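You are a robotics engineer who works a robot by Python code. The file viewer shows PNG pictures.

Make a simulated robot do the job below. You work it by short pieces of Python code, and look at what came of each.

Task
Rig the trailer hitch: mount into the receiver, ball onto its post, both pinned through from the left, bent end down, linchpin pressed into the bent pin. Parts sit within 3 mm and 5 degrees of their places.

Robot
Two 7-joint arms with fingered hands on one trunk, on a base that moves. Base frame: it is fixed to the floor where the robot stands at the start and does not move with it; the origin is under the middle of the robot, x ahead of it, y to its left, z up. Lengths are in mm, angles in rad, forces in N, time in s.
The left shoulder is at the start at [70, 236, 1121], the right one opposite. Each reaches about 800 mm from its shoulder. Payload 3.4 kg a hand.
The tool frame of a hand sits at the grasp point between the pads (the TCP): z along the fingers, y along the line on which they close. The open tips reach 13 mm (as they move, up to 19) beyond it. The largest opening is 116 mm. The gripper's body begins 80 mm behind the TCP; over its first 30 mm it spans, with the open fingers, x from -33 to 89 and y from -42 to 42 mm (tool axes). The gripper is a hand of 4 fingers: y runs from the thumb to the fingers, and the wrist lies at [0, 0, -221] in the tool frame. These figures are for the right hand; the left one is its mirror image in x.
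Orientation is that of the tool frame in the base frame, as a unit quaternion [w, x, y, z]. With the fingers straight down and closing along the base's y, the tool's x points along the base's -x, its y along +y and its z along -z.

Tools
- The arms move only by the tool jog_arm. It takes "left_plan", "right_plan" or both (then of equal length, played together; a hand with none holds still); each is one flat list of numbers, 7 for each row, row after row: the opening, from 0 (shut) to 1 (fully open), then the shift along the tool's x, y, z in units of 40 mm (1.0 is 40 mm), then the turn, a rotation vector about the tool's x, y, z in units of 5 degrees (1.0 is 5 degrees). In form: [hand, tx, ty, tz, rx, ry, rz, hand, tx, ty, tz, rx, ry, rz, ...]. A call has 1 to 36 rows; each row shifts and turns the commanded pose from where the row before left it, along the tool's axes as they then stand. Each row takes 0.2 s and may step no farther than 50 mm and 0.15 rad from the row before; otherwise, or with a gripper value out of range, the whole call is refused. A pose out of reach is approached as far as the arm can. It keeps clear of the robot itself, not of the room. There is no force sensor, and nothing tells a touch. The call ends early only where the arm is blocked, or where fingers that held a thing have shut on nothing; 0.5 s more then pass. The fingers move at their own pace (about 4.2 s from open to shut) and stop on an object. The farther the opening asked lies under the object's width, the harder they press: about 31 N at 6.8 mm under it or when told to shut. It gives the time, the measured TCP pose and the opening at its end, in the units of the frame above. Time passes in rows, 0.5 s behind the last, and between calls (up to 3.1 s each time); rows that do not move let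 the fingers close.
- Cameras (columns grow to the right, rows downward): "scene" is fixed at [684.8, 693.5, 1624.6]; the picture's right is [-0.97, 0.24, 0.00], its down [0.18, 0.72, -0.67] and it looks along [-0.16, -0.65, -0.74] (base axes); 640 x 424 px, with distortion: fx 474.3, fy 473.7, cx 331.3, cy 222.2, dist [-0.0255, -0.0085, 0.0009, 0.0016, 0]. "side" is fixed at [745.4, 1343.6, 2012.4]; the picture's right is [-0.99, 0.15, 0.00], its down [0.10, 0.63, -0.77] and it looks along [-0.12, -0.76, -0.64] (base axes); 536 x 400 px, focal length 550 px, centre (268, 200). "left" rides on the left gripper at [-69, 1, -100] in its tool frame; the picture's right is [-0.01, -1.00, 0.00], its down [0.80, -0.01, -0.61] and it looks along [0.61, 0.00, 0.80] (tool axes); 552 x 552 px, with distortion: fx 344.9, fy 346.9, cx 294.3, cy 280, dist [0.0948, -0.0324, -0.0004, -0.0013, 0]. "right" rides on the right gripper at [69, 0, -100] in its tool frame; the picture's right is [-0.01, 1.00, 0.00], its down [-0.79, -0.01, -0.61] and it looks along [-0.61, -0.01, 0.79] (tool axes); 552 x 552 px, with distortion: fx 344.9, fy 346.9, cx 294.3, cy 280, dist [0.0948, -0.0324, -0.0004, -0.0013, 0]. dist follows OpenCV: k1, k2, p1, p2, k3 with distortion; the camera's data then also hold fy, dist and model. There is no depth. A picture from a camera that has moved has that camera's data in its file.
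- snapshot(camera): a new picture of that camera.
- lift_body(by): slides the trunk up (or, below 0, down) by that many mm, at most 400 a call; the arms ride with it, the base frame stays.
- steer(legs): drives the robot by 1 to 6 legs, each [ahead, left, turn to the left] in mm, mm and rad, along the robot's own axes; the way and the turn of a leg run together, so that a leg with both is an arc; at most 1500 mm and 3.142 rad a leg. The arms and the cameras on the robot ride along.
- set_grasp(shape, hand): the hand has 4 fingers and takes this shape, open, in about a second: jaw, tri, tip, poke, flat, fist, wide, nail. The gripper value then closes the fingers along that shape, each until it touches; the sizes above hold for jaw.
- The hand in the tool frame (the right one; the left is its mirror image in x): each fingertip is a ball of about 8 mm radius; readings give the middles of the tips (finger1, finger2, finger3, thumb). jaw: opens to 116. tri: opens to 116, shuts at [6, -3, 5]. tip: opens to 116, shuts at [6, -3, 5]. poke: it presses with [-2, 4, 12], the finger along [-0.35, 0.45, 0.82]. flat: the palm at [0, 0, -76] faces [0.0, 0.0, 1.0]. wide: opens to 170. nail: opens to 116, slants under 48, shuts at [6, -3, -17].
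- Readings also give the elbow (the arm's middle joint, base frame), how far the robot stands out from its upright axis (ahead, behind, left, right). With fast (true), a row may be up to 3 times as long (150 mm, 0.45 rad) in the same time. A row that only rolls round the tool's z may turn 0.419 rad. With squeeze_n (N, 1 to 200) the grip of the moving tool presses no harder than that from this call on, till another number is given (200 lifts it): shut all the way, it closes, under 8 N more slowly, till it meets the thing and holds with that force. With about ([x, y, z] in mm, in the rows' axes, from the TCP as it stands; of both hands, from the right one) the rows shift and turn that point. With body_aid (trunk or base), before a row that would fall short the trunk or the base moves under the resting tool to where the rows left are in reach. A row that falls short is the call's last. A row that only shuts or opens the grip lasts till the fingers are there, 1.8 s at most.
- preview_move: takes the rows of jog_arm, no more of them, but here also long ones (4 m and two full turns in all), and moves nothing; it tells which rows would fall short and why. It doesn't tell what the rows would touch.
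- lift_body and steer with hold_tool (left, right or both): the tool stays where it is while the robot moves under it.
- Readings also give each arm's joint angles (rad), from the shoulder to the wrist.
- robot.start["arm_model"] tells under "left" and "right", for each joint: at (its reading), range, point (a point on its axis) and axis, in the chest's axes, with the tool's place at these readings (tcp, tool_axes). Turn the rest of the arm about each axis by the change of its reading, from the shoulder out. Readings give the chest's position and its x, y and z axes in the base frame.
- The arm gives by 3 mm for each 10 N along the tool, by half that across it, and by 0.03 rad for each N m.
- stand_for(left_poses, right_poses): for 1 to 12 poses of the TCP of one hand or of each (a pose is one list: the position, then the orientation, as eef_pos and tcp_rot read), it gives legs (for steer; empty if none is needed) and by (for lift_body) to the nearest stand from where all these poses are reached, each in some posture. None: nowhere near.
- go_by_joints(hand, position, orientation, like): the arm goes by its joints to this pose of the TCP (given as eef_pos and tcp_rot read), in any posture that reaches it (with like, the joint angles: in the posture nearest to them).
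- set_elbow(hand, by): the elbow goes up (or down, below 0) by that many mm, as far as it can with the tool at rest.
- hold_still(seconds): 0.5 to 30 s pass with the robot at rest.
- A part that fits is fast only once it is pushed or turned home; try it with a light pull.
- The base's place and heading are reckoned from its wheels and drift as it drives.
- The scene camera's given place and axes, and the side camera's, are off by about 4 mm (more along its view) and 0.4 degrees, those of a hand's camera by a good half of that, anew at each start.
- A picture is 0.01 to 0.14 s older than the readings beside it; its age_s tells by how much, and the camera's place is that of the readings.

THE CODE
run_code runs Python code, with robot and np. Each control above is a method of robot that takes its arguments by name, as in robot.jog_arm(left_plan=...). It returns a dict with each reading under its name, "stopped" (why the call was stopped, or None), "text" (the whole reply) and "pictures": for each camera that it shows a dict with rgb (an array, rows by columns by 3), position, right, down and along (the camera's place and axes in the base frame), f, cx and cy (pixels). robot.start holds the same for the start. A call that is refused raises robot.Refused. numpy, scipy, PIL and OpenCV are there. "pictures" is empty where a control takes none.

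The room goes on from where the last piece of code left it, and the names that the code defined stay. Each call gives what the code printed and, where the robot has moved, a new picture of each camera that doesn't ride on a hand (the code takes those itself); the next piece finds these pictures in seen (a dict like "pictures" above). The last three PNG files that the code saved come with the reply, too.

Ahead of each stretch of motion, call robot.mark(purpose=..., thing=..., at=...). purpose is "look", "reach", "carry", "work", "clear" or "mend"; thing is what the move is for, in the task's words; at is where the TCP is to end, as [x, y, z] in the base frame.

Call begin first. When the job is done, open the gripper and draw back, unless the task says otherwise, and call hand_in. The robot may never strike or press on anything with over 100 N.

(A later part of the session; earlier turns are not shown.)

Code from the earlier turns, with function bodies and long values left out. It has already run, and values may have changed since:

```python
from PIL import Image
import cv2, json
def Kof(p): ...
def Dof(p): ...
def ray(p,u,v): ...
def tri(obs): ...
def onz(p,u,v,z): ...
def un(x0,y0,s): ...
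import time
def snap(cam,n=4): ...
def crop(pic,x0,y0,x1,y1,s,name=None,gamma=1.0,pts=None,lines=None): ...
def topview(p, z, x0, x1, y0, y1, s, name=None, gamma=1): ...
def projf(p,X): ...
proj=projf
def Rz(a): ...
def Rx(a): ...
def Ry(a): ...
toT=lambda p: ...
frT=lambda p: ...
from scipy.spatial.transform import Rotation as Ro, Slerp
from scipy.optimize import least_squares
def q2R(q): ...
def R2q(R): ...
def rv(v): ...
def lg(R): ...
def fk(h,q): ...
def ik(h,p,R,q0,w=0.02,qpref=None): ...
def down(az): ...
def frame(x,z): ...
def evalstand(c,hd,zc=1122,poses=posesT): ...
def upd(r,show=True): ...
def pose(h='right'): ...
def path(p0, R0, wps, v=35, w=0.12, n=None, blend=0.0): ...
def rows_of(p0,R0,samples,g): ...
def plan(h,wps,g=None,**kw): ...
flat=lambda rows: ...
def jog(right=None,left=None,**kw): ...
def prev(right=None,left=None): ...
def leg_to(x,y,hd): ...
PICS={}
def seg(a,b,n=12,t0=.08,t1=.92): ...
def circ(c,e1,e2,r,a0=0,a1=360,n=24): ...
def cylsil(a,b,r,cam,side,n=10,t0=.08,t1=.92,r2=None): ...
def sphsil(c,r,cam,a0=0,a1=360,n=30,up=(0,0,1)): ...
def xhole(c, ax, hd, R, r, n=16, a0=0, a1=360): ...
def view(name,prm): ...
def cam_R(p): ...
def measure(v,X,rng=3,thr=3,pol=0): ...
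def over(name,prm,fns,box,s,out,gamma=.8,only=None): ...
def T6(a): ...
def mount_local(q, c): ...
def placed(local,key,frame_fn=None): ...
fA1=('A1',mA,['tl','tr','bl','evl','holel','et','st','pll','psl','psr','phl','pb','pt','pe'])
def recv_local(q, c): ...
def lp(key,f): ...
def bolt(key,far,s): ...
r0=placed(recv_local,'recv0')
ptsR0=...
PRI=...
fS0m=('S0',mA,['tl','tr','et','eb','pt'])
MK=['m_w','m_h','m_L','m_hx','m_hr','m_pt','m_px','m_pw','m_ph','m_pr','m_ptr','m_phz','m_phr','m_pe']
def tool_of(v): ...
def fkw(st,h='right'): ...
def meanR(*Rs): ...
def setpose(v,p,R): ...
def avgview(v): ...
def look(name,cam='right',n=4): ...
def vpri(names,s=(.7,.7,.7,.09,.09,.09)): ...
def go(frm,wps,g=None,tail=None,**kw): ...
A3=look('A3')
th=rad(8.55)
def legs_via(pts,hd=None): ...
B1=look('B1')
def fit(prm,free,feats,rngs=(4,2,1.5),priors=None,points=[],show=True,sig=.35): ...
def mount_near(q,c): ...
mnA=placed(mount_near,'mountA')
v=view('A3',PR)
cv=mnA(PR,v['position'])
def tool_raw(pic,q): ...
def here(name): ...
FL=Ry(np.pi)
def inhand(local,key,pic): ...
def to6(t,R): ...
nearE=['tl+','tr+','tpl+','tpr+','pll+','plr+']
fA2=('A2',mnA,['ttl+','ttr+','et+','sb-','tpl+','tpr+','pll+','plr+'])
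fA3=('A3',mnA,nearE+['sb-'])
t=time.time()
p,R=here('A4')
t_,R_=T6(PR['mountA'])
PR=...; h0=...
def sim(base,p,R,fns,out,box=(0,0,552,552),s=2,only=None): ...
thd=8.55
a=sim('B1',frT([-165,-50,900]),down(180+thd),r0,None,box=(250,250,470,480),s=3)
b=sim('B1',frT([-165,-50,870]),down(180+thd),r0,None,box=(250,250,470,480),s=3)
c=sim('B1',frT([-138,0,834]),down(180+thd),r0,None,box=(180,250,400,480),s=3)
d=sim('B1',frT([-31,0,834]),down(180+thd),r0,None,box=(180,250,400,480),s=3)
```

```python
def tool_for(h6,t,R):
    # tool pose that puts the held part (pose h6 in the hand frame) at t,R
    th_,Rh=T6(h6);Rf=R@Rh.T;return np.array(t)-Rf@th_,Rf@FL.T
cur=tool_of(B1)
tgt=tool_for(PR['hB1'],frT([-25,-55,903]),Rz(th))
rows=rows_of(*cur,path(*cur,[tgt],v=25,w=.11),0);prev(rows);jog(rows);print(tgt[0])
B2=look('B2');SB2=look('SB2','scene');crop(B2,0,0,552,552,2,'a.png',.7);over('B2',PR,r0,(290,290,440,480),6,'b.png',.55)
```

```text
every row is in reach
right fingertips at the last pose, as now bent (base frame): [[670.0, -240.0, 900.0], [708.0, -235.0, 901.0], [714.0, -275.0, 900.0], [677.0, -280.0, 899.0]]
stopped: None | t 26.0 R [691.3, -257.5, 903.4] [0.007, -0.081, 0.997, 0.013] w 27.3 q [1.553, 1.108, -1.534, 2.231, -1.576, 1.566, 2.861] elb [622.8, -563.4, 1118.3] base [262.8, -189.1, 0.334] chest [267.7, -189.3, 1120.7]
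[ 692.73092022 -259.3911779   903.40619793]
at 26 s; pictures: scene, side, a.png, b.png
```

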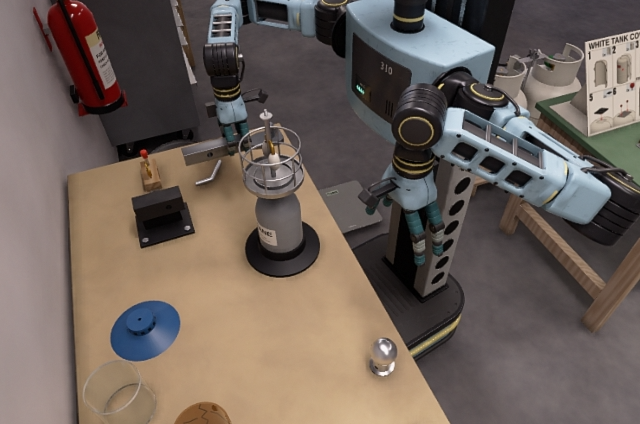

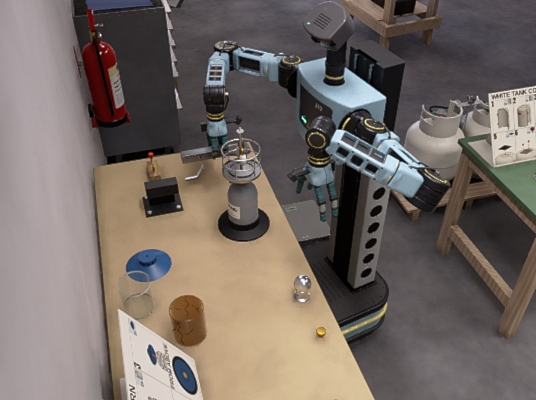

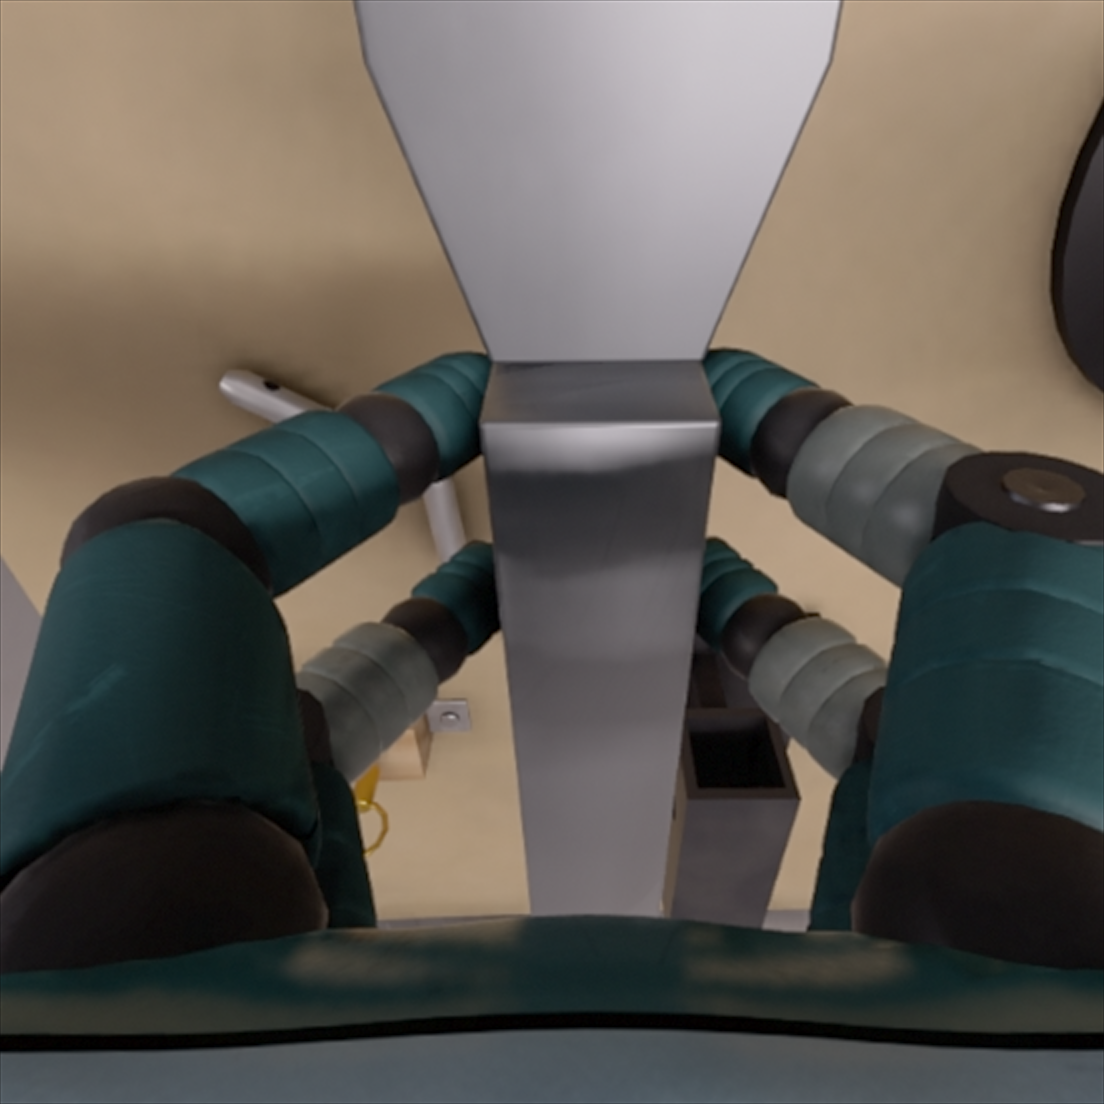

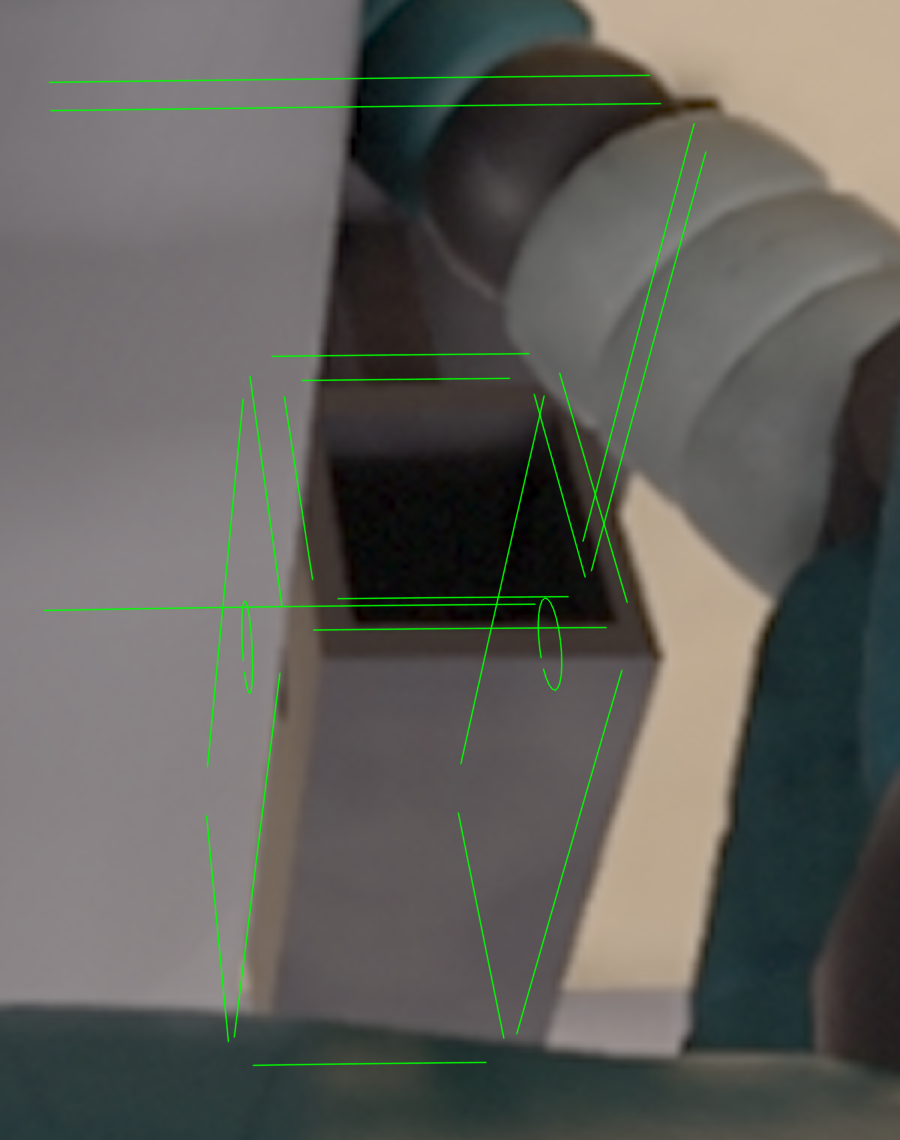

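```python
Bb=un(290,290,6)
PRI['od_B']=(np.zeros(3),[10,10,.6]);vpri(['B2','R0','R1'])
cor=lambda sy,sz,k='r_w':lp('recv0',lambda q:[0,sy*q[k]/2,sz*q[k]/2])
ptsB2=[('B2',cor(1,1),Bb(663,657),1),('B2',cor(-1,1),Bb(322,659),1),('B2',lp('recv0',lambda q:[q['r_p0'],q['r_pw']/2,-q['r_pz']-q['r_pt']]),Bb(718,99),1)]
PR=fit(PR,['od_B'],[],rngs=(1,),points=ptsB2)
def polymask(polys,s=2):
    m=np.zeros((552,552),np.uint8)
    for p in polys: cv2.fillPoly(m,[(np.array(p)/s).astype(np.int32)],1)
    return m
WIN=polymask([[(700,650),(745,690),(835,785),(805,915),(667,908)],[(500,650),(523,908),(382,918),(358,785),(445,700)],[(0,0),(350,0),(470,340),(330,400),(90,480),(0,700)],[(850,0),(1104,0),(1104,440),(900,400),(730,335)]])
fB2=('B2',r0,['tl','tr','ft','it','ivl','ivr','fvl'],WIN,1.5)
fR0=[('R0',r0,['tl','tr','kt','pbf','pl','pbr']),('R0',r0,['it','ft'],None,1.5),('S0',r0,['tr','kt','ft','pbl','tl','fvl']),('R1',r0,['pbf'])]
RK=['r_w','r_L','r_i','r_hx','r_p0','r_p1','r_pw','r_pz','r_pt','r_bi','r_bz']
PR['hB2']=PR['hB1'].copy()
fhB2=('B2',inhand(mount_near,'hB2','B2'),nearE+['sb-'])
PRI['table']=lambda q:((q['recv0'][2]-q['r_pz']-q['r_pt'])-(q['mountA'][2]-q['m_h']/2))/.2
PRI['sq']=lambda q:(q['m_w']-q['m_h'])/.3
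base_feats=fR0+[fA1,fA2,fA3,fS0m]
base_free=['recv0','mountA','od_A','od_B','cam_scene','cam_right']+RK+MK+['m_pw2','m_tx','m_w0']+vpri(['R0','R1','A1','A2','A3','B2'])
t=time.time()
PR=fit(PR,base_free+['hB2'],base_feats+[fB2,fhB2],rngs=(2.5,1.5),points=ptsR0,show=2);print(time.time()-t)
over('B2',PR,r0,(290,290,440,480),6,'a.png',.55,only=fB2[2]+['ib','fb','holer','pbf'])
over('SB2',PR,[inhand(mount_local,'hB2','B2')],(165,125,255,185),13,'b.png',.6)
```

```text
od_B [-4.88 -4.9  -0.13] +- [1.63 1.36 0.54]

B2 [-0.3  -0.26]; B2 [-0.93 -0.07]; B2 [1.53 0.46]; recv0 [ 837.46 -182.45  832.21    0.      0.      8.34] +- [1.56 1.56 2.45 0.02 0.02 0.23]
mountA [623.3  375.65 773.53  -0.01   0.    91.96] +- [2.16 2.12 2.5  0.02 0.02 0.22]
od_A [-1.62 -3.09 -0.07] +- [2.13 2.03 0.21]
od_B [-3.95 -5.28 -0.13] +- [1.65 1.45 0.19]
cam_scene [-1.33 -1.09 -0.16  0.18 -0.07  0.1 ] +- [3.36 3.23 3.82 0.17 0.18 0.21]
cam_right [-0.83  1.21  2.4  -0.04  0.    0.07] +- [0.93 1.57 1.98 0.09 0.14 0.16]
r_w 42.37 +- [0.2]; r_L 110.53 +- [0.45]; r_i 33.19 +- [0.19]; r_hx 35.46 +- [0.71]; r_p0 -3.92 +- [0.57]; r_p1 123.04 +- [1.01]; r_pw 109.69 +- [0.42]; r_pz 67.54 +- [0.76]; r_pt 6.76 +- [0.75]; r_bi 12.96 +- [0.35]; r_bz 5.24 +- [0.7]; m_w 31.68 +- [0.13]; m_h 31.19 +- [0.18]; m_L 154.85 +- [0.57]; m_hx 60.1 +- [0.27]; m_hr 6.33 +- [0.1]; m_pt 13.32 +- [0.33]; m_px 215.94 +- [0.76]; m_pw 55.35 +- [0.43]; m_ph 36.5 +- [0.29]; m_pr 11.39 +- [0.08]; m_ptr 9.04 +- [0.09]; m_phz 15.0 +- [0.26]; m_phr 4.23 +- [0.11]; m_pe 30.22 +- [0.19]; m_pw2 53.87 +- [0.27]; m_tx 189.11 +- [0.71]; m_w0 31.96 +- [0.17]; v_R0 [ 0.18  0.16 -0.08  0.   -0.04  0.02] +- [0.67 0.69 0.63 0.08 0.07 0.09]
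v_R1 [-0.1  -0.01 -0.17 -0.02  0.03  0.01] +- [0.67 0.7  0.62 0.09 0.07 0.09]
v_A1 [-0.04 -0.33  0.83  0.01  0.04 -0.03] +- [0.67 0.67 0.52 0.08 0.08 0.07]
v_A2 [ 0.38  0.67 -1.2   0.16  0.02  0.  ] +- [0.49 0.49 0.42 0.08 0.08 0.06]
v_A3 [-0.37 -0.39  0.2  -0.15  0.01 -0.  ] +- [0.49 0.49 0.51 0.07 0.08 0.06]
v_B2 [-0.02 -0.03  0.39 -0.02 -0.02 -0.  ] +- [0.7  0.7  0.56 0.08 0.09 0.09]
hB2 [127.17  -1.1    0.57  -1.38  -0.01  -0.48] +- [0.83 0.82 2.45 0.31 0.17 0.21]

R0 tl:0.06/0.07(20) tr:-0.09/0.28(20) kt:0.03/0.07(12) pbf:0.04/0.09(16) pl:-0.03/0.13(16) pbr:-0.02/0.13(16)
R0 it:-0.13/0.19(12) ft:0.07/0.17(12)
S0 tr:0.04/0.19(20) kt:-0.02/0.08(12) ft:0.07/0.19(12) pbl:-0.02/0.08(16) tl:-0.04/0.09(20) fvl:-0.05/0.25(9)
R1 pbf:-0.00/0.11(16)
A1 tl:-0.08/0.14(24) tr:-0.04/0.10(24) bl:0.10/0.09(24) evl:0.15/0.13(8) holel:0.00/0.07(24) et:-0.09/0.10(12) st:0.25/0.46(12) pll:-0.00/0.10(10) psl:0.15/0.35(10) psr:0.12/0.09(10) phl:-0.01/0.09(16) pb:0.06/0.08(14) pt:-0.16/0.38(18) pe:-0.00/0.00(8)
A2 ttl+:-0.03/0.24(30) ttr+:-0.01/0.11(8) et+:0.05/0.07(12) sb-:0.10/0.03(12) tpl+:-0.29/0.22(13) tpr+:-0.38/0.22(10) pll+:0.07/0.16(8) plr+:-0.00/0.14(8)
A3 tl+:-0.03/0.13(30) tr+:-0.05/0.15(27) tpl+:-0.00/0.21(19) tpr+:0.57/0.49(11) pll+:0.11/0.06(5) plr+:-0.13/0.19(5) sb-:-0.10/0.25(12)
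S0 tl:0.40/0.30(24) tr:-0.26/0.13(23) et:0.01/0.24(12) eb:-0.08/0.11(12) pt:0.13/0.42(23)
B2 tl:0.00/0.08(16) tr:0.01/0.10(15) ft:-0.02/0.10(12) it:0.04/0.12(12) ivl:-0.01/0.12(10) ivr:-0.03/0.10(8) fvl:0.02/0.28(7)
B2 tl+:-0.39/0.20(2) tr+:0.01/0.11(29) tpl+:0.10/0.15(20) tpr+:-0.04/0.09(20) pll+:-0.19/0.05(5) plr+:0.12/0.11(6) sb-:-0.02/0.10(12)
R0 [-0.16 -0.05]; R0 [-0.48 -0.27]; R0 [-0.22 -0.16]; R0 [-0.01  0.08]; S0 [-0.03 -0.17]; S0 [ 0.24 -0.14]; S0 [0.02 0.08]; 16.739140272140503
at 26 s; pictures: a.png, b.png
```

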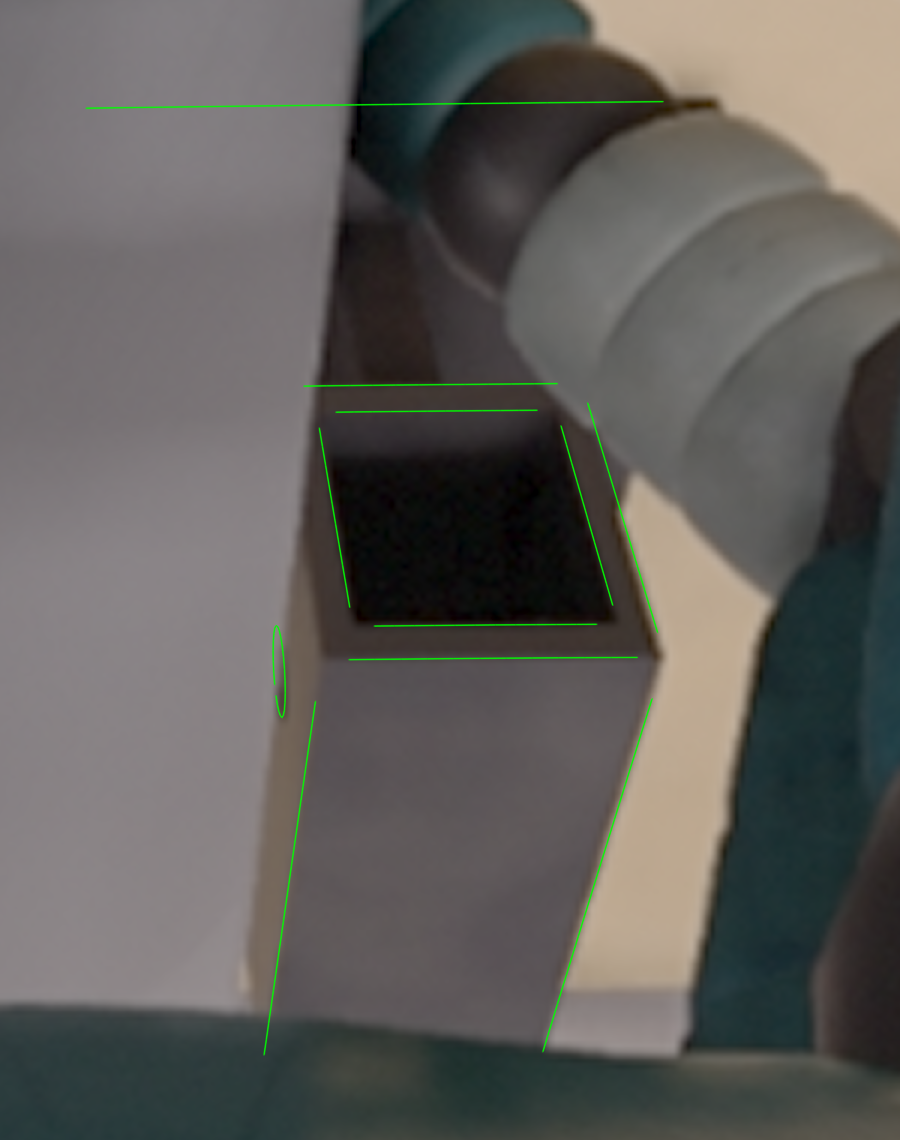

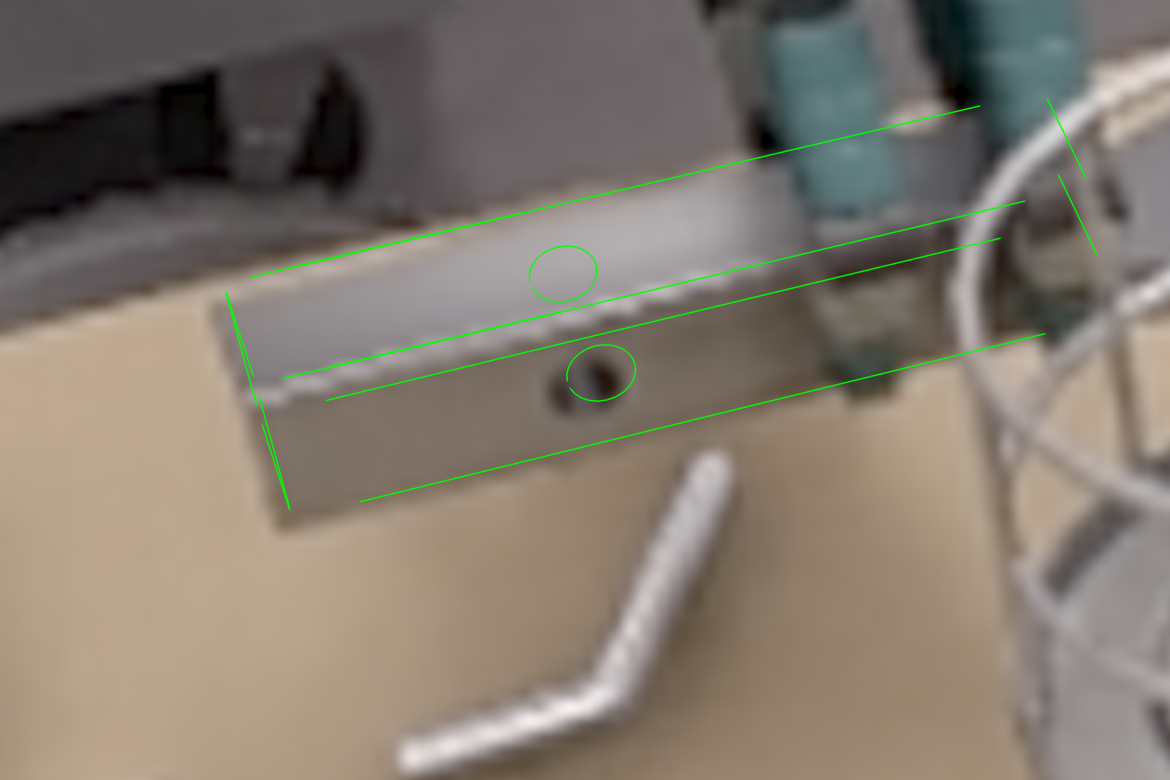

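```python
_ml=mount_local
def mount_local2(q,c):
    C=_ml(q,c);w,h=q['m_w']/2,q['m_h']/2
    C['bfl']=seg([0,w,-h],[-70,w,-h],16);C['tfl']=seg([0,w,h],[-95,w,h],20);C['tfr']=seg([0,-w,h],[-95,-w,h],20);return C
Sb=un(165,125,13)
def hp(key,pic,f):
    def fn(q):
        p,R=tool_raw(pic,q);t,Rm=T6(q[key]);return p+R@FL@(Rm@np.array(f(q),float)+t)
    return fn
ptsSB2=[('SB2',hp('hB2','B2',lambda q:[-q['m_hx'],q['m_w']/2,0]),Sb(585,386),.2)]
PR=fit(PR,base_free+['hB2'],base_feats+[fB2,fhB2],rngs=(1.5,),points=ptsR0+ptsSB2,show=0)
fSB2=('SB2',inhand(mount_local2,'hB2','B2'),['bfl','evl','et'])
PR=fit(PR,base_free+['hB2'],base_feats+[fB2,fhB2,fSB2],rngs=(1.5,),points=ptsR0+ptsSB2,show=2)
def held(key,pic):
    p,R=here(pic);t,Rm=T6(PR[key]);return p+R@FL@t,R@FL@Rm
def rel(tR,key='recv0'):
    t,R=T6(PR[key]);return to6(R.T@(tR[0]-t),R.T@tR[1]).round(2)
print(rel(held('hB2','B2')))
over('SB2',PR,[inhand(mount_local,'hB2','B2')],(165,125,255,185),13,'b.png',.6)
```

```text
recv0 [ 836.11 -182.6   832.11    0.      0.      8.35] +- [1.51 1.55 2.45 0.02 0.02 0.23]
mountA [622.79 376.61 772.74  -0.01   0.    91.89] +- [2.09 2.09 2.49 0.02 0.02 0.21]
od_A [-2.69 -2.54 -0.14] +- [2.08 2.01 0.2 ]
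od_B [-3.06 -4.59 -0.04] +- [1.58 1.44 0.18]
cam_scene [-1.29 -2.56 -1.9   0.06  0.02  0.22] +- [3.35 3.19 3.78 0.16 0.17 0.19]
cam_right [-1.01  0.78  2.8   0.01  0.03  0.09] +- [0.92 1.56 1.97 0.09 0.13 0.16]
r_w 41.99 +- [0.16]; r_L 110.41 +- [0.45]; r_i 32.89 +- [0.16]; r_hx 35.39 +- [0.71]; r_p0 -3.33 +- [0.53]; r_p1 123.15 +- [1.01]; r_pw 109.53 +- [0.42]; r_pz 67.94 +- [0.75]; r_pt 6.98 +- [0.75]; r_bi 12.86 +- [0.34]; r_bz 5.2 +- [0.7]; m_w 31.75 +- [0.13]; m_h 31.23 +- [0.18]; m_L 155.26 +- [0.55]; m_hx 60.27 +- [0.26]; m_hr 6.33 +- [0.11]; m_pt 13.31 +- [0.33]; m_px 216.4 +- [0.74]; m_pw 55.48 +- [0.43]; m_ph 36.55 +- [0.29]; m_pr 11.4 +- [0.08]; m_ptr 9.05 +- [0.09]; m_phz 15.03 +- [0.27]; m_phr 4.24 +- [0.11]; m_pe 30.26 +- [0.19]; m_pw2 54.04 +- [0.27]; m_tx 189.65 +- [0.68]; m_w0 32.1 +- [0.17]; v_R0 [ 0.2   0.16 -0.21 -0.01 -0.05  0.02] +- [0.67 0.69 0.63 0.08 0.07 0.09]
v_R1 [-0.09 -0.01 -0.16 -0.02  0.02  0.01] +- [0.67 0.7  0.62 0.09 0.07 0.09]
v_A1 [-0.09 -0.32  1.31  0.03  0.01 -0.03] +- [0.67 0.67 0.5  0.08 0.08 0.07]
v_A2 [ 0.41  0.69 -0.81  0.17  0.02 -0.01] +- [0.49 0.49 0.41 0.08 0.08 0.06]
v_A3 [-0.38 -0.41  0.31 -0.14  0.01 -0.  ] +- [0.49 0.49 0.5  0.07 0.08 0.06]
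v_B2 [-0.01 -0.02 -0.49 -0.03  0.05  0.  ] +- [0.7  0.7  0.47 0.08 0.08 0.09]
hB2 [127.65  -1.42  -1.78  -1.22   0.42  -0.53] +- [0.83 0.81 2.47 0.31 0.21 0.21]

R0 tl:0.12/0.07(20) tr:-0.22/0.29(20) kt:0.08/0.10(12) pbf:0.03/0.09(16) pl:-0.01/0.13(16) pbr:-0.03/0.13(16)
R0 it:-0.13/0.17(12) ft:0.05/0.15(12)
S0 tr:-0.01/0.19(20) kt:-0.06/0.11(12) ft:0.17/0.17(12) pbl:-0.05/0.09(16) tl:0.02/0.08(20) fvl:-0.03/0.24(10)
R1 pbf:-0.00/0.11(16)
A1 tl:-0.07/0.13(24) tr:-0.05/0.11(24) bl:0.09/0.09(24) evl:0.17/0.13(8) holel:0.00/0.08(24) et:-0.07/0.10(12) st:0.21/0.46(12) pll:-0.00/0.10(10) psl:0.14/0.36(10) psr:0.11/0.10(10) phl:-0.01/0.08(16) pb:0.07/0.10(14) pt:-0.10/0.25(17) pe:-0.00/0.00(8)
A2 ttl+:-0.04/0.25(30) ttr+:-0.02/0.12(8) et+:0.05/0.07(12) sb-:0.10/0.03(12) tpl+:-0.29/0.21(13) tpr+:-0.41/0.17(9) pll+:0.09/0.17(8) plr+:-0.00/0.16(8)
A3 tl+:-0.03/0.14(30) tr+:-0.05/0.14(27) tpl+:0.01/0.19(19) tpr+:0.58/0.52(11) pll+:0.10/0.10(5) plr+:-0.10/0.17(5) sb-:-0.10/0.26(12)
S0 tl:0.43/0.30(24) tr:-0.28/0.13(24) et:0.05/0.20(12) eb:-0.11/0.11(12) pt:0.09/0.44(23)
B2 tl:-0.04/0.06(16) tr:0.07/0.13(15) ft:-0.03/0.11(12) it:0.02/0.11(12) ivl:-0.01/0.10(10) ivr:-0.05/0.10(8) fvl:0.06/0.29(7)
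B2 tl+:-1.41/0.20(2) tr+:-0.00/0.11(28) tpl+:0.07/0.09(20) tpr+:-0.02/0.08(20) pll+:-0.15/0.05(5) plr+:0.08/0.08(5) sb-:-0.01/0.08(12)
SB2 bfl:-0.04/0.13(16) evl:0.01/0.08(8) et:-0.10/0.07(12)
R0 [-0.13 -0.07]; R0 [-0.45 -0.26]; R0 [-0.26 -0.13]; R0 [-0.06  0.08]; S0 [-0.03 -0.1 ]; S0 [ 0.04 -0.12]; S0 [-0.02 -0.06]; SB2 [-0.04  0.15]; [-30.61 -56.82  70.68   0.17  -0.34   0.34]
at 26 s; pictures: b.png
```

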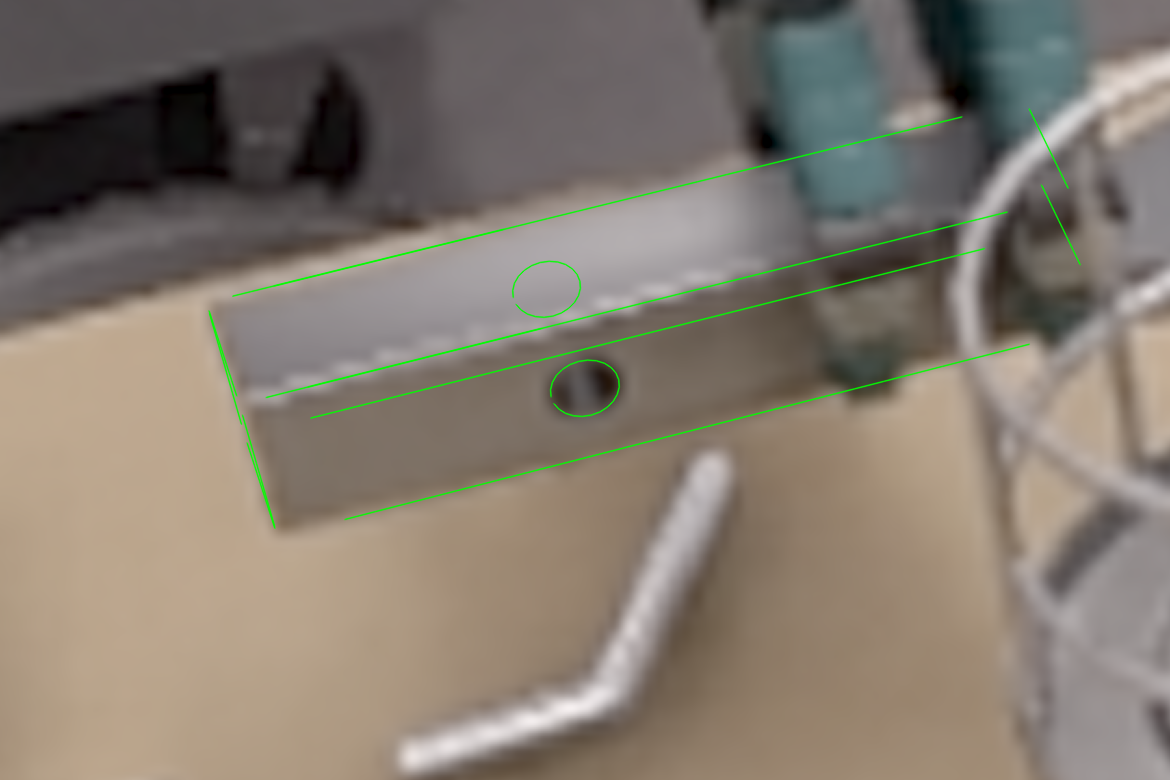

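```python
def RW(p,R=np.eye(3),key='recv0'):
    t,Rr=T6(PR[key]);return t+Rr@np.array(p,float),Rr@R
tgt=tool_for(PR['hB2'],*RW([-8,0,0]))
cur=here('B2');rows=rows_of(*cur,path(*cur,[tgt],v=18),0);prev(rows);jog(rows)
B3=look('B3');SB3=look('SB3','scene',6)
PR['hB3']=PR['hB2'].copy();vpri(['B3'])
over('B3',PR,[r0,inhand(mount_near,'hB3','B3')],(190,320,410,480),5.5,'a.png',.55)
over('SB3',PR,[r0,inhand(mount_local,'hB3','B3')],(150,160,240,225),13,'b.png',.6,only=['tl','tr','bl','holel','et','evl','ft','fvl'])
crop(SB3,150,160,240,225,13,'c.png',.6);
```

```text
every row is in reach
right fingertips at the last pose, as now bent (base frame): [[684.0, -179.0, 830.0], [722.0, -175.0, 831.0], [728.0, -215.0, 830.0], [691.0, -220.0, 829.0]]
stopped: None | t 28.1 R [705.5, -198.2, 833.6] [0.006, -0.077, 0.997, 0.009] w 27.3 q [1.44, 0.857, -1.634, 2.035, -1.735, 1.443, 2.937] elb [657.8, -504.5, 1094.6] base [262.8, -189.1, 0.334] chest [268.0, -188.8, 1120.7]
at 28 s; pictures: scene, side, a.png, b.png, c.png
```

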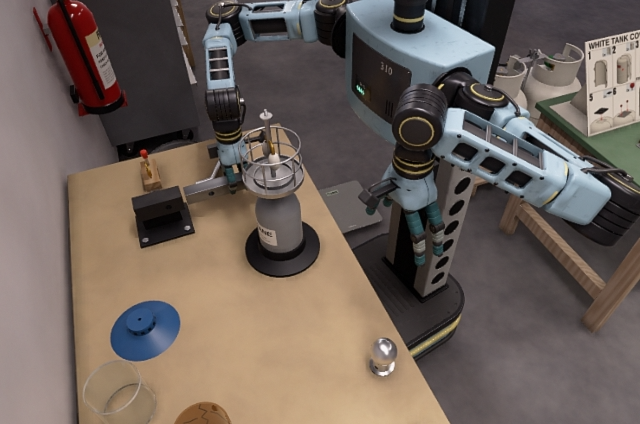

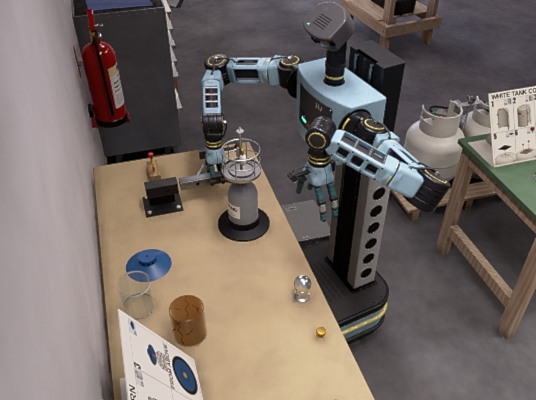

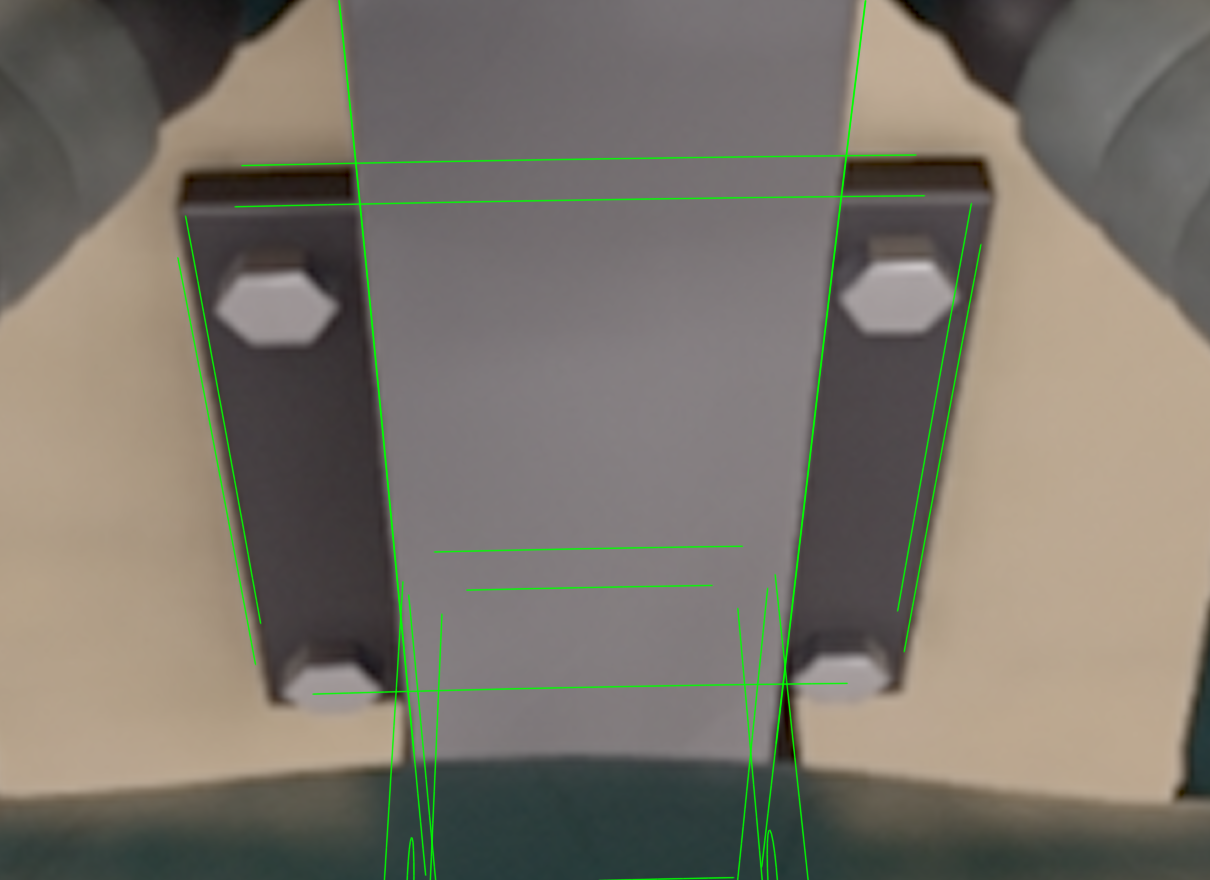

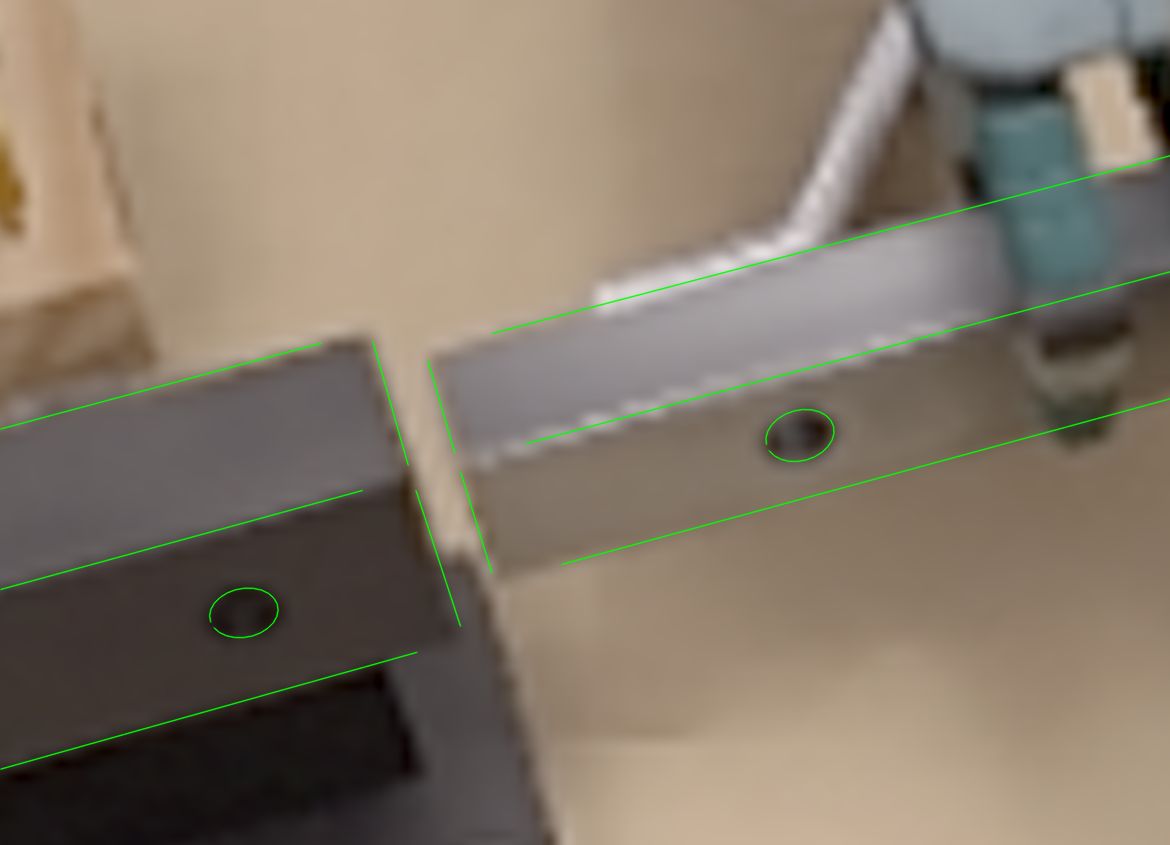

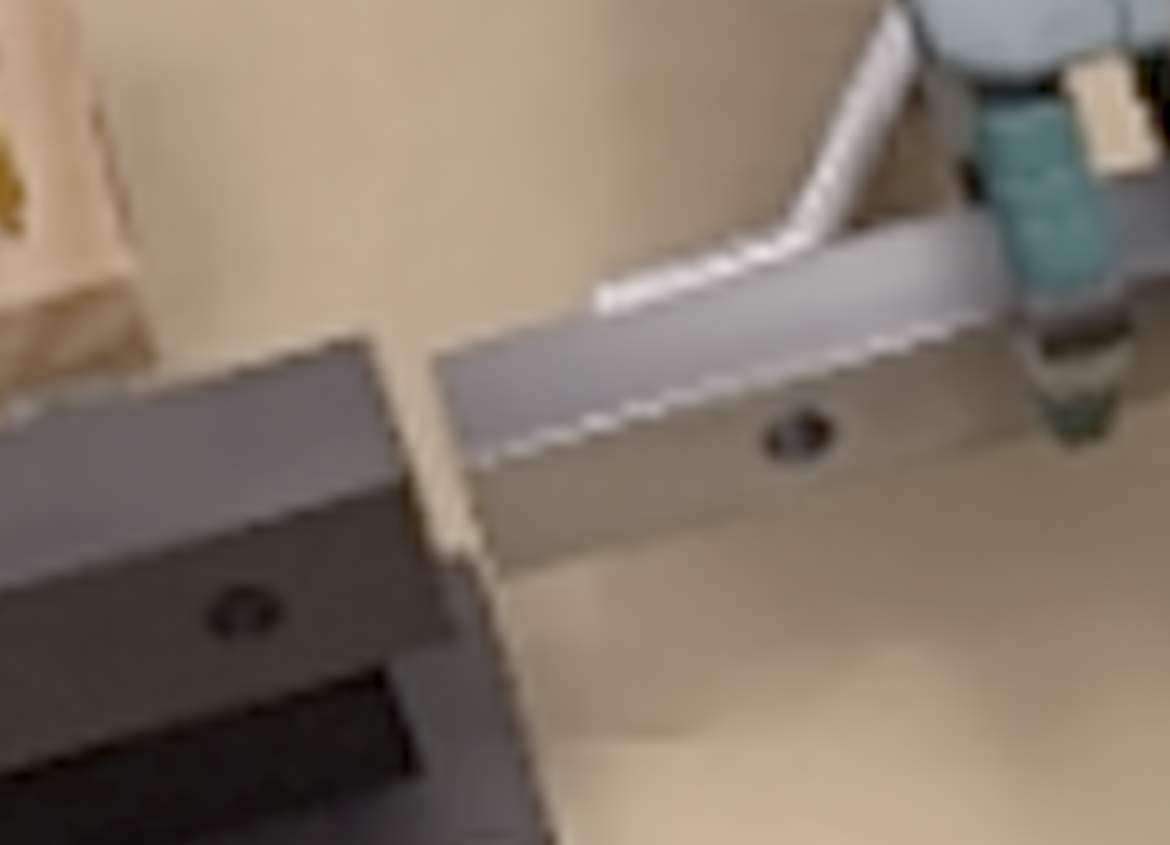

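```python
B3c=un(190,320,5.5);Sc=un(150,160,13)
ptsB3=[('B3',bolt('recv0',0,1),B3c(899,296),.3),('B3',bolt('recv0',0,-1),B3c(277,308),.3),('B3',bolt('recv0',1,1),B3c(842,678),.4),('B3',bolt('recv0',1,-1),B3c(330,688),.4),
 ('SB3',hp('hB3','B3',lambda q:[-q['m_hx'],q['m_w']/2,0]),Sc(799,434),.15),('SB3',lp('recv0',lambda q:[q['r_hx'],q['r_w']/2,0]),Sc(244,612),.15)]
_rl=recv_local
def recv_local2(q,c):
    C=_rl(q,c);pw=q['r_pw']/2;zb=-q['r_pz']-q['r_pt'];w=q['r_w']/2
    C['pbfl']=seg([q['r_p0'],37,zb],[q['r_p0'],pw-2,zb],8,0,1);C['pbfr']=seg([q['r_p0'],-37,zb],[q['r_p0'],-pw+2,zb],8,0,1)
    C['fvl2']=seg([0,w,w],[0,w,-w],30);C['fvr2']=seg([0,-w,w],[0,-w,-w],30)
    return C
r0=placed(recv_local2,'recv0')
Mk=np.zeros((552,552),np.uint8);Mk[449:457]=1
Mk2=np.ones((552,552),np.uint8);Mk2[346:]=0;Mk2[165:325,:]=0;Mk2[170:190,255:345]=1;Mk2[245:266]=1
fB3=[('B3',r0,['pl','pr','pbfl','pbfr']),('B3',r0,['fvl2','fvr2'],Mk),('B3',inhand(mount_near,'hB3','B3'),['ttl+','ttr+','tl+','tr+','tpl+','tpr+','pll+','plr+','sb-'],Mk2),('SB3',inhand(mount_local2,'hB3','B3'),['bfl','evl','et']),('SB3',r0,['ft','tr','tl'])]
PRI['h23']=lambda q:(q['hB3']-q['hB2'])/np.array([.1,.2,.4,.3,.15,.1])
fhB2=('B2',inhand(mount_near,'hB2','B2'),['tr+','tpl+','tpr+','pll+','plr+','sb-'])
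PR=fit(PR,base_free+['hB2','hB3','v_B3'],base_feats+[fB2,fhB2,fSB2]+fB3,rngs=(2.5,1.5),points=ptsR0+ptsSB2+ptsB3,show=2)
print(rel(held('hB3','B3')))
over('B3',PR,[r0,inhand(mount_near,'hB3','B3')],(240,400,360,470),10,'a.png',.55,only=['ttl','ttr','fvl2','fvr2','pl','pr'])
print(B3['f32'][453,258:272].mean(1).round(),B3['f32'][453,326:340].mean(1).round())
```

```text
recv0 [ 835.79 -182.12  832.02    0.      0.      8.45] +- [1.43 1.5  2.4  0.02 0.02 0.22]
mountA [622.96 376.67 772.52  -0.01   0.    91.85] +- [1.98 1.99 2.45 0.02 0.02 0.2 ]
od_A [-3.04 -2.83 -0.24] +- [1.98 1.93 0.19]
od_B [-3.48 -4.76 -0.05] +- [1.35 1.29 0.16]
cam_scene [-2.01 -2.72 -1.39  0.03  0.06  0.23] +- [3.29 3.08 3.6  0.15 0.17 0.17]
cam_right [-1.15  0.88  2.92  0.04  0.08  0.05] +- [0.91 1.53 1.96 0.08 0.13 0.16]
r_w 42.0 +- [0.15]; r_L 110.37 +- [0.42]; r_i 32.98 +- [0.15]; r_hx 35.37 +- [0.36]; r_p0 -3.14 +- [0.39]; r_p1 122.04 +- [0.75]; r_pw 109.39 +- [0.4]; r_pz 67.69 +- [0.55]; r_pt 7.37 +- [0.61]; r_bi 12.72 +- [0.18]; r_bz 5.77 +- [0.48]; m_w 31.74 +- [0.12]; m_h 31.2 +- [0.17]; m_L 155.33 +- [0.5]; m_hx 60.29 +- [0.24]; m_hr 6.34 +- [0.11]; m_pt 13.23 +- [0.32]; m_px 216.44 +- [0.67]; m_pw 55.41 +- [0.42]; m_ph 36.58 +- [0.29]; m_pr 11.41 +- [0.08]; m_ptr 9.03 +- [0.09]; m_phz 15.08 +- [0.26]; m_phr 4.23 +- [0.11]; m_pe 30.27 +- [0.18]; m_pw2 54.16 +- [0.25]; m_tx 189.91 +- [0.62]; m_w0 32.25 +- [0.15]; v_R0 [ 0.18  0.18 -0.26 -0.01 -0.06  0.03] +- [0.67 0.69 0.6  0.07 0.07 0.09]
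v_R1 [-0.08 -0.01 -0.15 -0.02  0.02  0.01] +- [0.67 0.7  0.62 0.09 0.07 0.09]
v_A1 [-0.1  -0.37  1.26  0.04  0.01 -0.03] +- [0.67 0.67 0.47 0.08 0.08 0.07]
v_A2 [ 0.44  0.72 -0.8   0.16  0.03 -0.01] +- [0.49 0.49 0.38 0.08 0.08 0.06]
v_A3 [-0.4  -0.41  0.16 -0.15  0.01 -0.01] +- [0.49 0.49 0.46 0.07 0.08 0.06]
v_B2 [-0.18  0.17 -0.1  -0.03  0.06  0.05] +- [0.52 0.52 0.41 0.08 0.08 0.07]
hB2 [128.01  -1.58  -3.44  -1.12   0.86  -0.54] +- [0.81 0.8  2.38 0.24 0.14 0.2 ]
hB3 [128.01  -1.62  -3.55  -1.04   0.9   -0.56] +- [0.81 0.8  2.38 0.21 0.13 0.2 ]
v_B3 [ 0.16 -0.19 -0.18 -0.01 -0.01 -0.04] +- [0.52 0.52 0.43 0.07 0.08 0.08]

R0 tl:0.10/0.06(20) tr:-0.20/0.29(20) kt:0.07/0.10(12) pbf:0.01/0.09(16) pl:0.00/0.13(16) pbr:-0.03/0.12(16)
R0 it:-0.13/0.17(12) ft:0.02/0.15(12)
S0 tr:0.02/0.18(20) kt:-0.06/0.11(12) ft:0.13/0.17(12) pbl:-0.10/0.07(16) tl:0.02/0.08(20) fvl:-0.06/0.26(10)
R1 pbf:-0.00/0.12(16)
A1 tl:-0.06/0.11(24) tr:-0.04/0.11(24) bl:0.08/0.09(24) evl:0.18/0.12(8) holel:-0.00/0.08(24) et:-0.05/0.10(12) st:0.17/0.48(12) pll:-0.00/0.10(10) psl:0.14/0.35(10) psr:0.12/0.10(10) phl:-0.01/0.09(16) pb:0.07/0.09(14) pt:-0.10/0.27(17) pe:0.00/0.00(8)
A2 ttl+:-0.06/0.25(30) ttr+:-0.05/0.10(8) et+:0.06/0.07(12) sb-:0.09/0.04(12) tpl+:-0.27/0.19(12) tpr+:-0.40/0.21(10) pll+:0.09/0.14(8) plr+:0.02/0.14(8)
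A3 tl+:-0.04/0.14(30) tr+:-0.08/0.24(29) tpl+:0.02/0.20(19) tpr+:0.43/0.45(10) pll+:0.13/0.10(5) plr+:-0.06/0.26(5) sb-:-0.09/0.24(12)
S0 tl:0.39/0.31(24) tr:-0.25/0.14(24) et:0.07/0.22(12) eb:-0.10/0.11(12) pt:0.08/0.44(23)
B2 tl:-0.01/0.08(16) tr:0.02/0.11(15) ft:-0.06/0.08(12) it:0.03/0.11(12) ivl:-0.00/0.11(10) ivr:-0.03/0.11(8) fvl:0.15/0.51(8)
B2 tr+:0.01/0.12(29) tpl+:0.04/0.05(20) tpr+:-0.01/0.05(20) pll+:-0.09/0.07(6) plr+:0.05/0.08(6) sb-:-0.01/0.10(12)
SB2 bfl:0.04/0.16(16) evl:-0.00/0.09(8) et:-0.09/0.06(12)
B3 pl:0.00/0.06(16) pr:0.01/0.10(16) pbfl:0.10/0.03(8) pbfr:0.06/0.10(8)
B3 fvl2:0.32/0.09(3) fvr2:-0.03/0.11(4)
B3 ttl+:0.09/0.09(4) ttr+:0.04/0.10(4) tl+:0.01/0.00(4) tr+:0.03/0.05(3) tpl+:0.02/0.09(19) tpr+:-0.02/0.12(19) pll+:-0.09/0.07(6) plr+:0.00/0.07(6) sb-:-0.01/0.12(11)
SB3 bfl:-0.15/0.25(12) evl:-0.31/0.43(8) et:-0.00/0.08(12)
SB3 ft:0.15/0.16(12) tr:0.01/0.19(18) tl:0.02/0.08(20)
R0 [-0.01 -0.04]; R0 [-0.34  0.09]; R0 [-0.3   0.25]; R0 [-0.11  0.15]; S0 [ 0.32 -0.38]; S0 [-0.   -0.35]; S0 [ 0.02 -0.08]; SB2 [0.   0.16]; B3 [-0.15 -0.09]; B3 [-0.32 -0.26]; B3 [-0.24  0.03]; B3 [0.43 0.14]; SB3 [-0.04  0.17]; SB3 [-0.01  0.02]; [-7.99 -1.53 -0.74 -0.03  0.13 -0.24]
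[115. 114. 115. 117. 108.  53.  31.  72.  76.  74.  74.  74.  74.  73.] [ 79.  79.  79.  77.  43.  12.   6.   4.  25.  74. 114. 118. 116. 117.]
at 28 s; pictures: a.png
```

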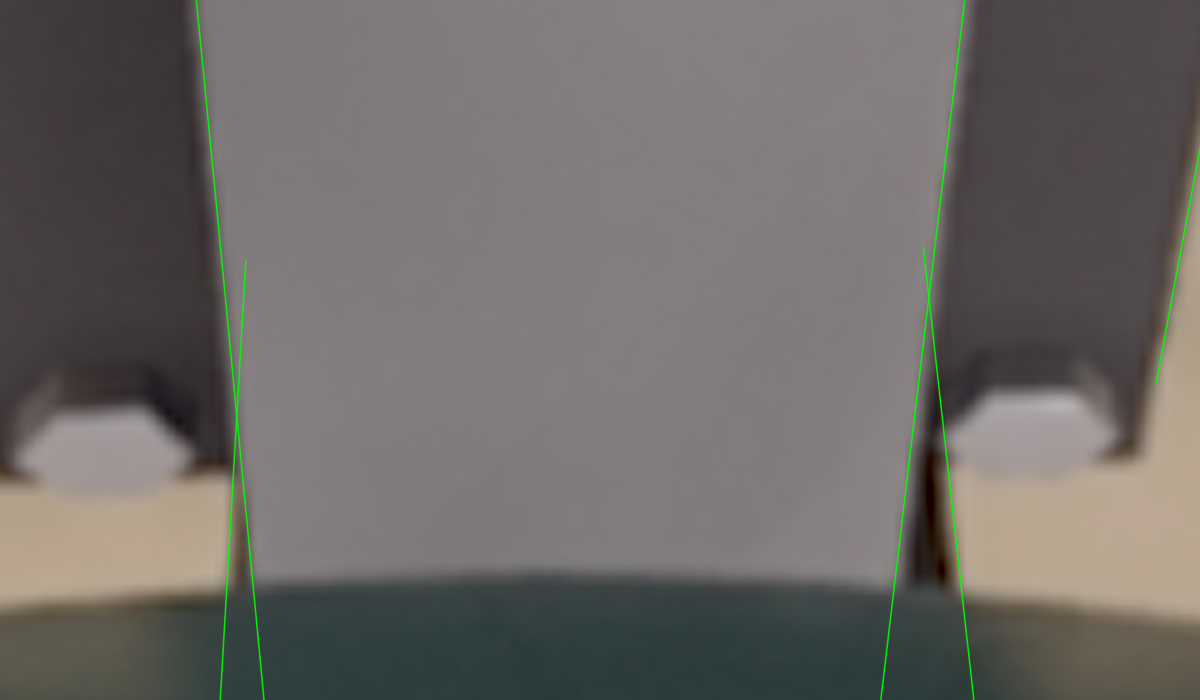

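```python
tgt=tool_for(PR['hB3'],*RW([-2.5,-.1,-.1]))
go(here('B3'),[tgt],n=2)
def mfit(n,h,extra=[],mask=Mk):
    PR['h'+n]=np.array(h).copy();vpri([n]);PRI['h'+n]=(np.array(h).copy(),[.3,.4,.8,.5,.3,.2])
    F=[(n,r0,['pl','pr','pbfl','pbfr']),(n,r0,['fvl2','fvr2'],mask),(n,inhand(mount_near,'h'+n,n),['ttl+','ttr+','tl+','tr+','tpl+','tpr+','pll+','plr+','sb-'],Mk2)]+extra
    q=fit(PR,['h'+n,'v_'+n],F,rngs=(4,2,1.5),show=2);PR.update(q);print(rel(held('h'+n,n)))
B4=look('B4');SB4=look('SB4','scene',6)
mfit('B4',PR['hB3'])
over('B4',PR,[r0,inhand(mount_near,'hB4','B4')],(240,400,360,470),10,'a.png',.55,only=['pl','pr'])
over('SB4',PR,[r0,inhand(mount_local,'hB4','B4')],(150,160,240,225),13,'b.png',.6,only=['tl','tr','bl','holel','et','evl','ft','fvl']);
```

```text
stopped: None | t 28.9 R [711.6, -197.8, 834.1] [0.006, -0.077, 0.997, 0.01] w 27.3 q [1.442, 0.85, -1.63, 2.014, -1.73, 1.443, 2.923] elb [656.6, -502.6, 1091.7] base [262.8, -189.1, 0.334] chest [268.2, -188.8, 1120.7]
hB4 [128.01  -1.68  -3.64  -1.1    0.93  -0.58] +- [0.05 0.17 0.34 0.21 0.11 0.06]
v_B4 [-0.63  0.04  0.   -0.03 -0.01 -0.02] +- [0.19 0.16 0.29 0.05 0.08 0.05]

B4 pl:0.02/0.07(16) pr:-0.01/0.07(16) pbfl:0.00/0.06(8) pbfr:-0.02/0.05(8)
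B4 fvl2:0.37/0.07(4) fvr2:-0.28/0.11(4)
B4 ttl+:0.08/0.10(4) ttr+:0.02/0.07(4) tl+:-0.02/0.00(3) tr+:0.02/0.00(3) tpl+:0.02/0.08(19) tpr+:-0.02/0.09(19) pll+:-0.07/0.05(6) plr+:0.02/0.09(6) sb-:-0.01/0.13(11)
[-2.8  -1.23 -0.16  0.03  0.18 -0.26]
at 29 s; pictures: scene, side, a.png, b.png
```

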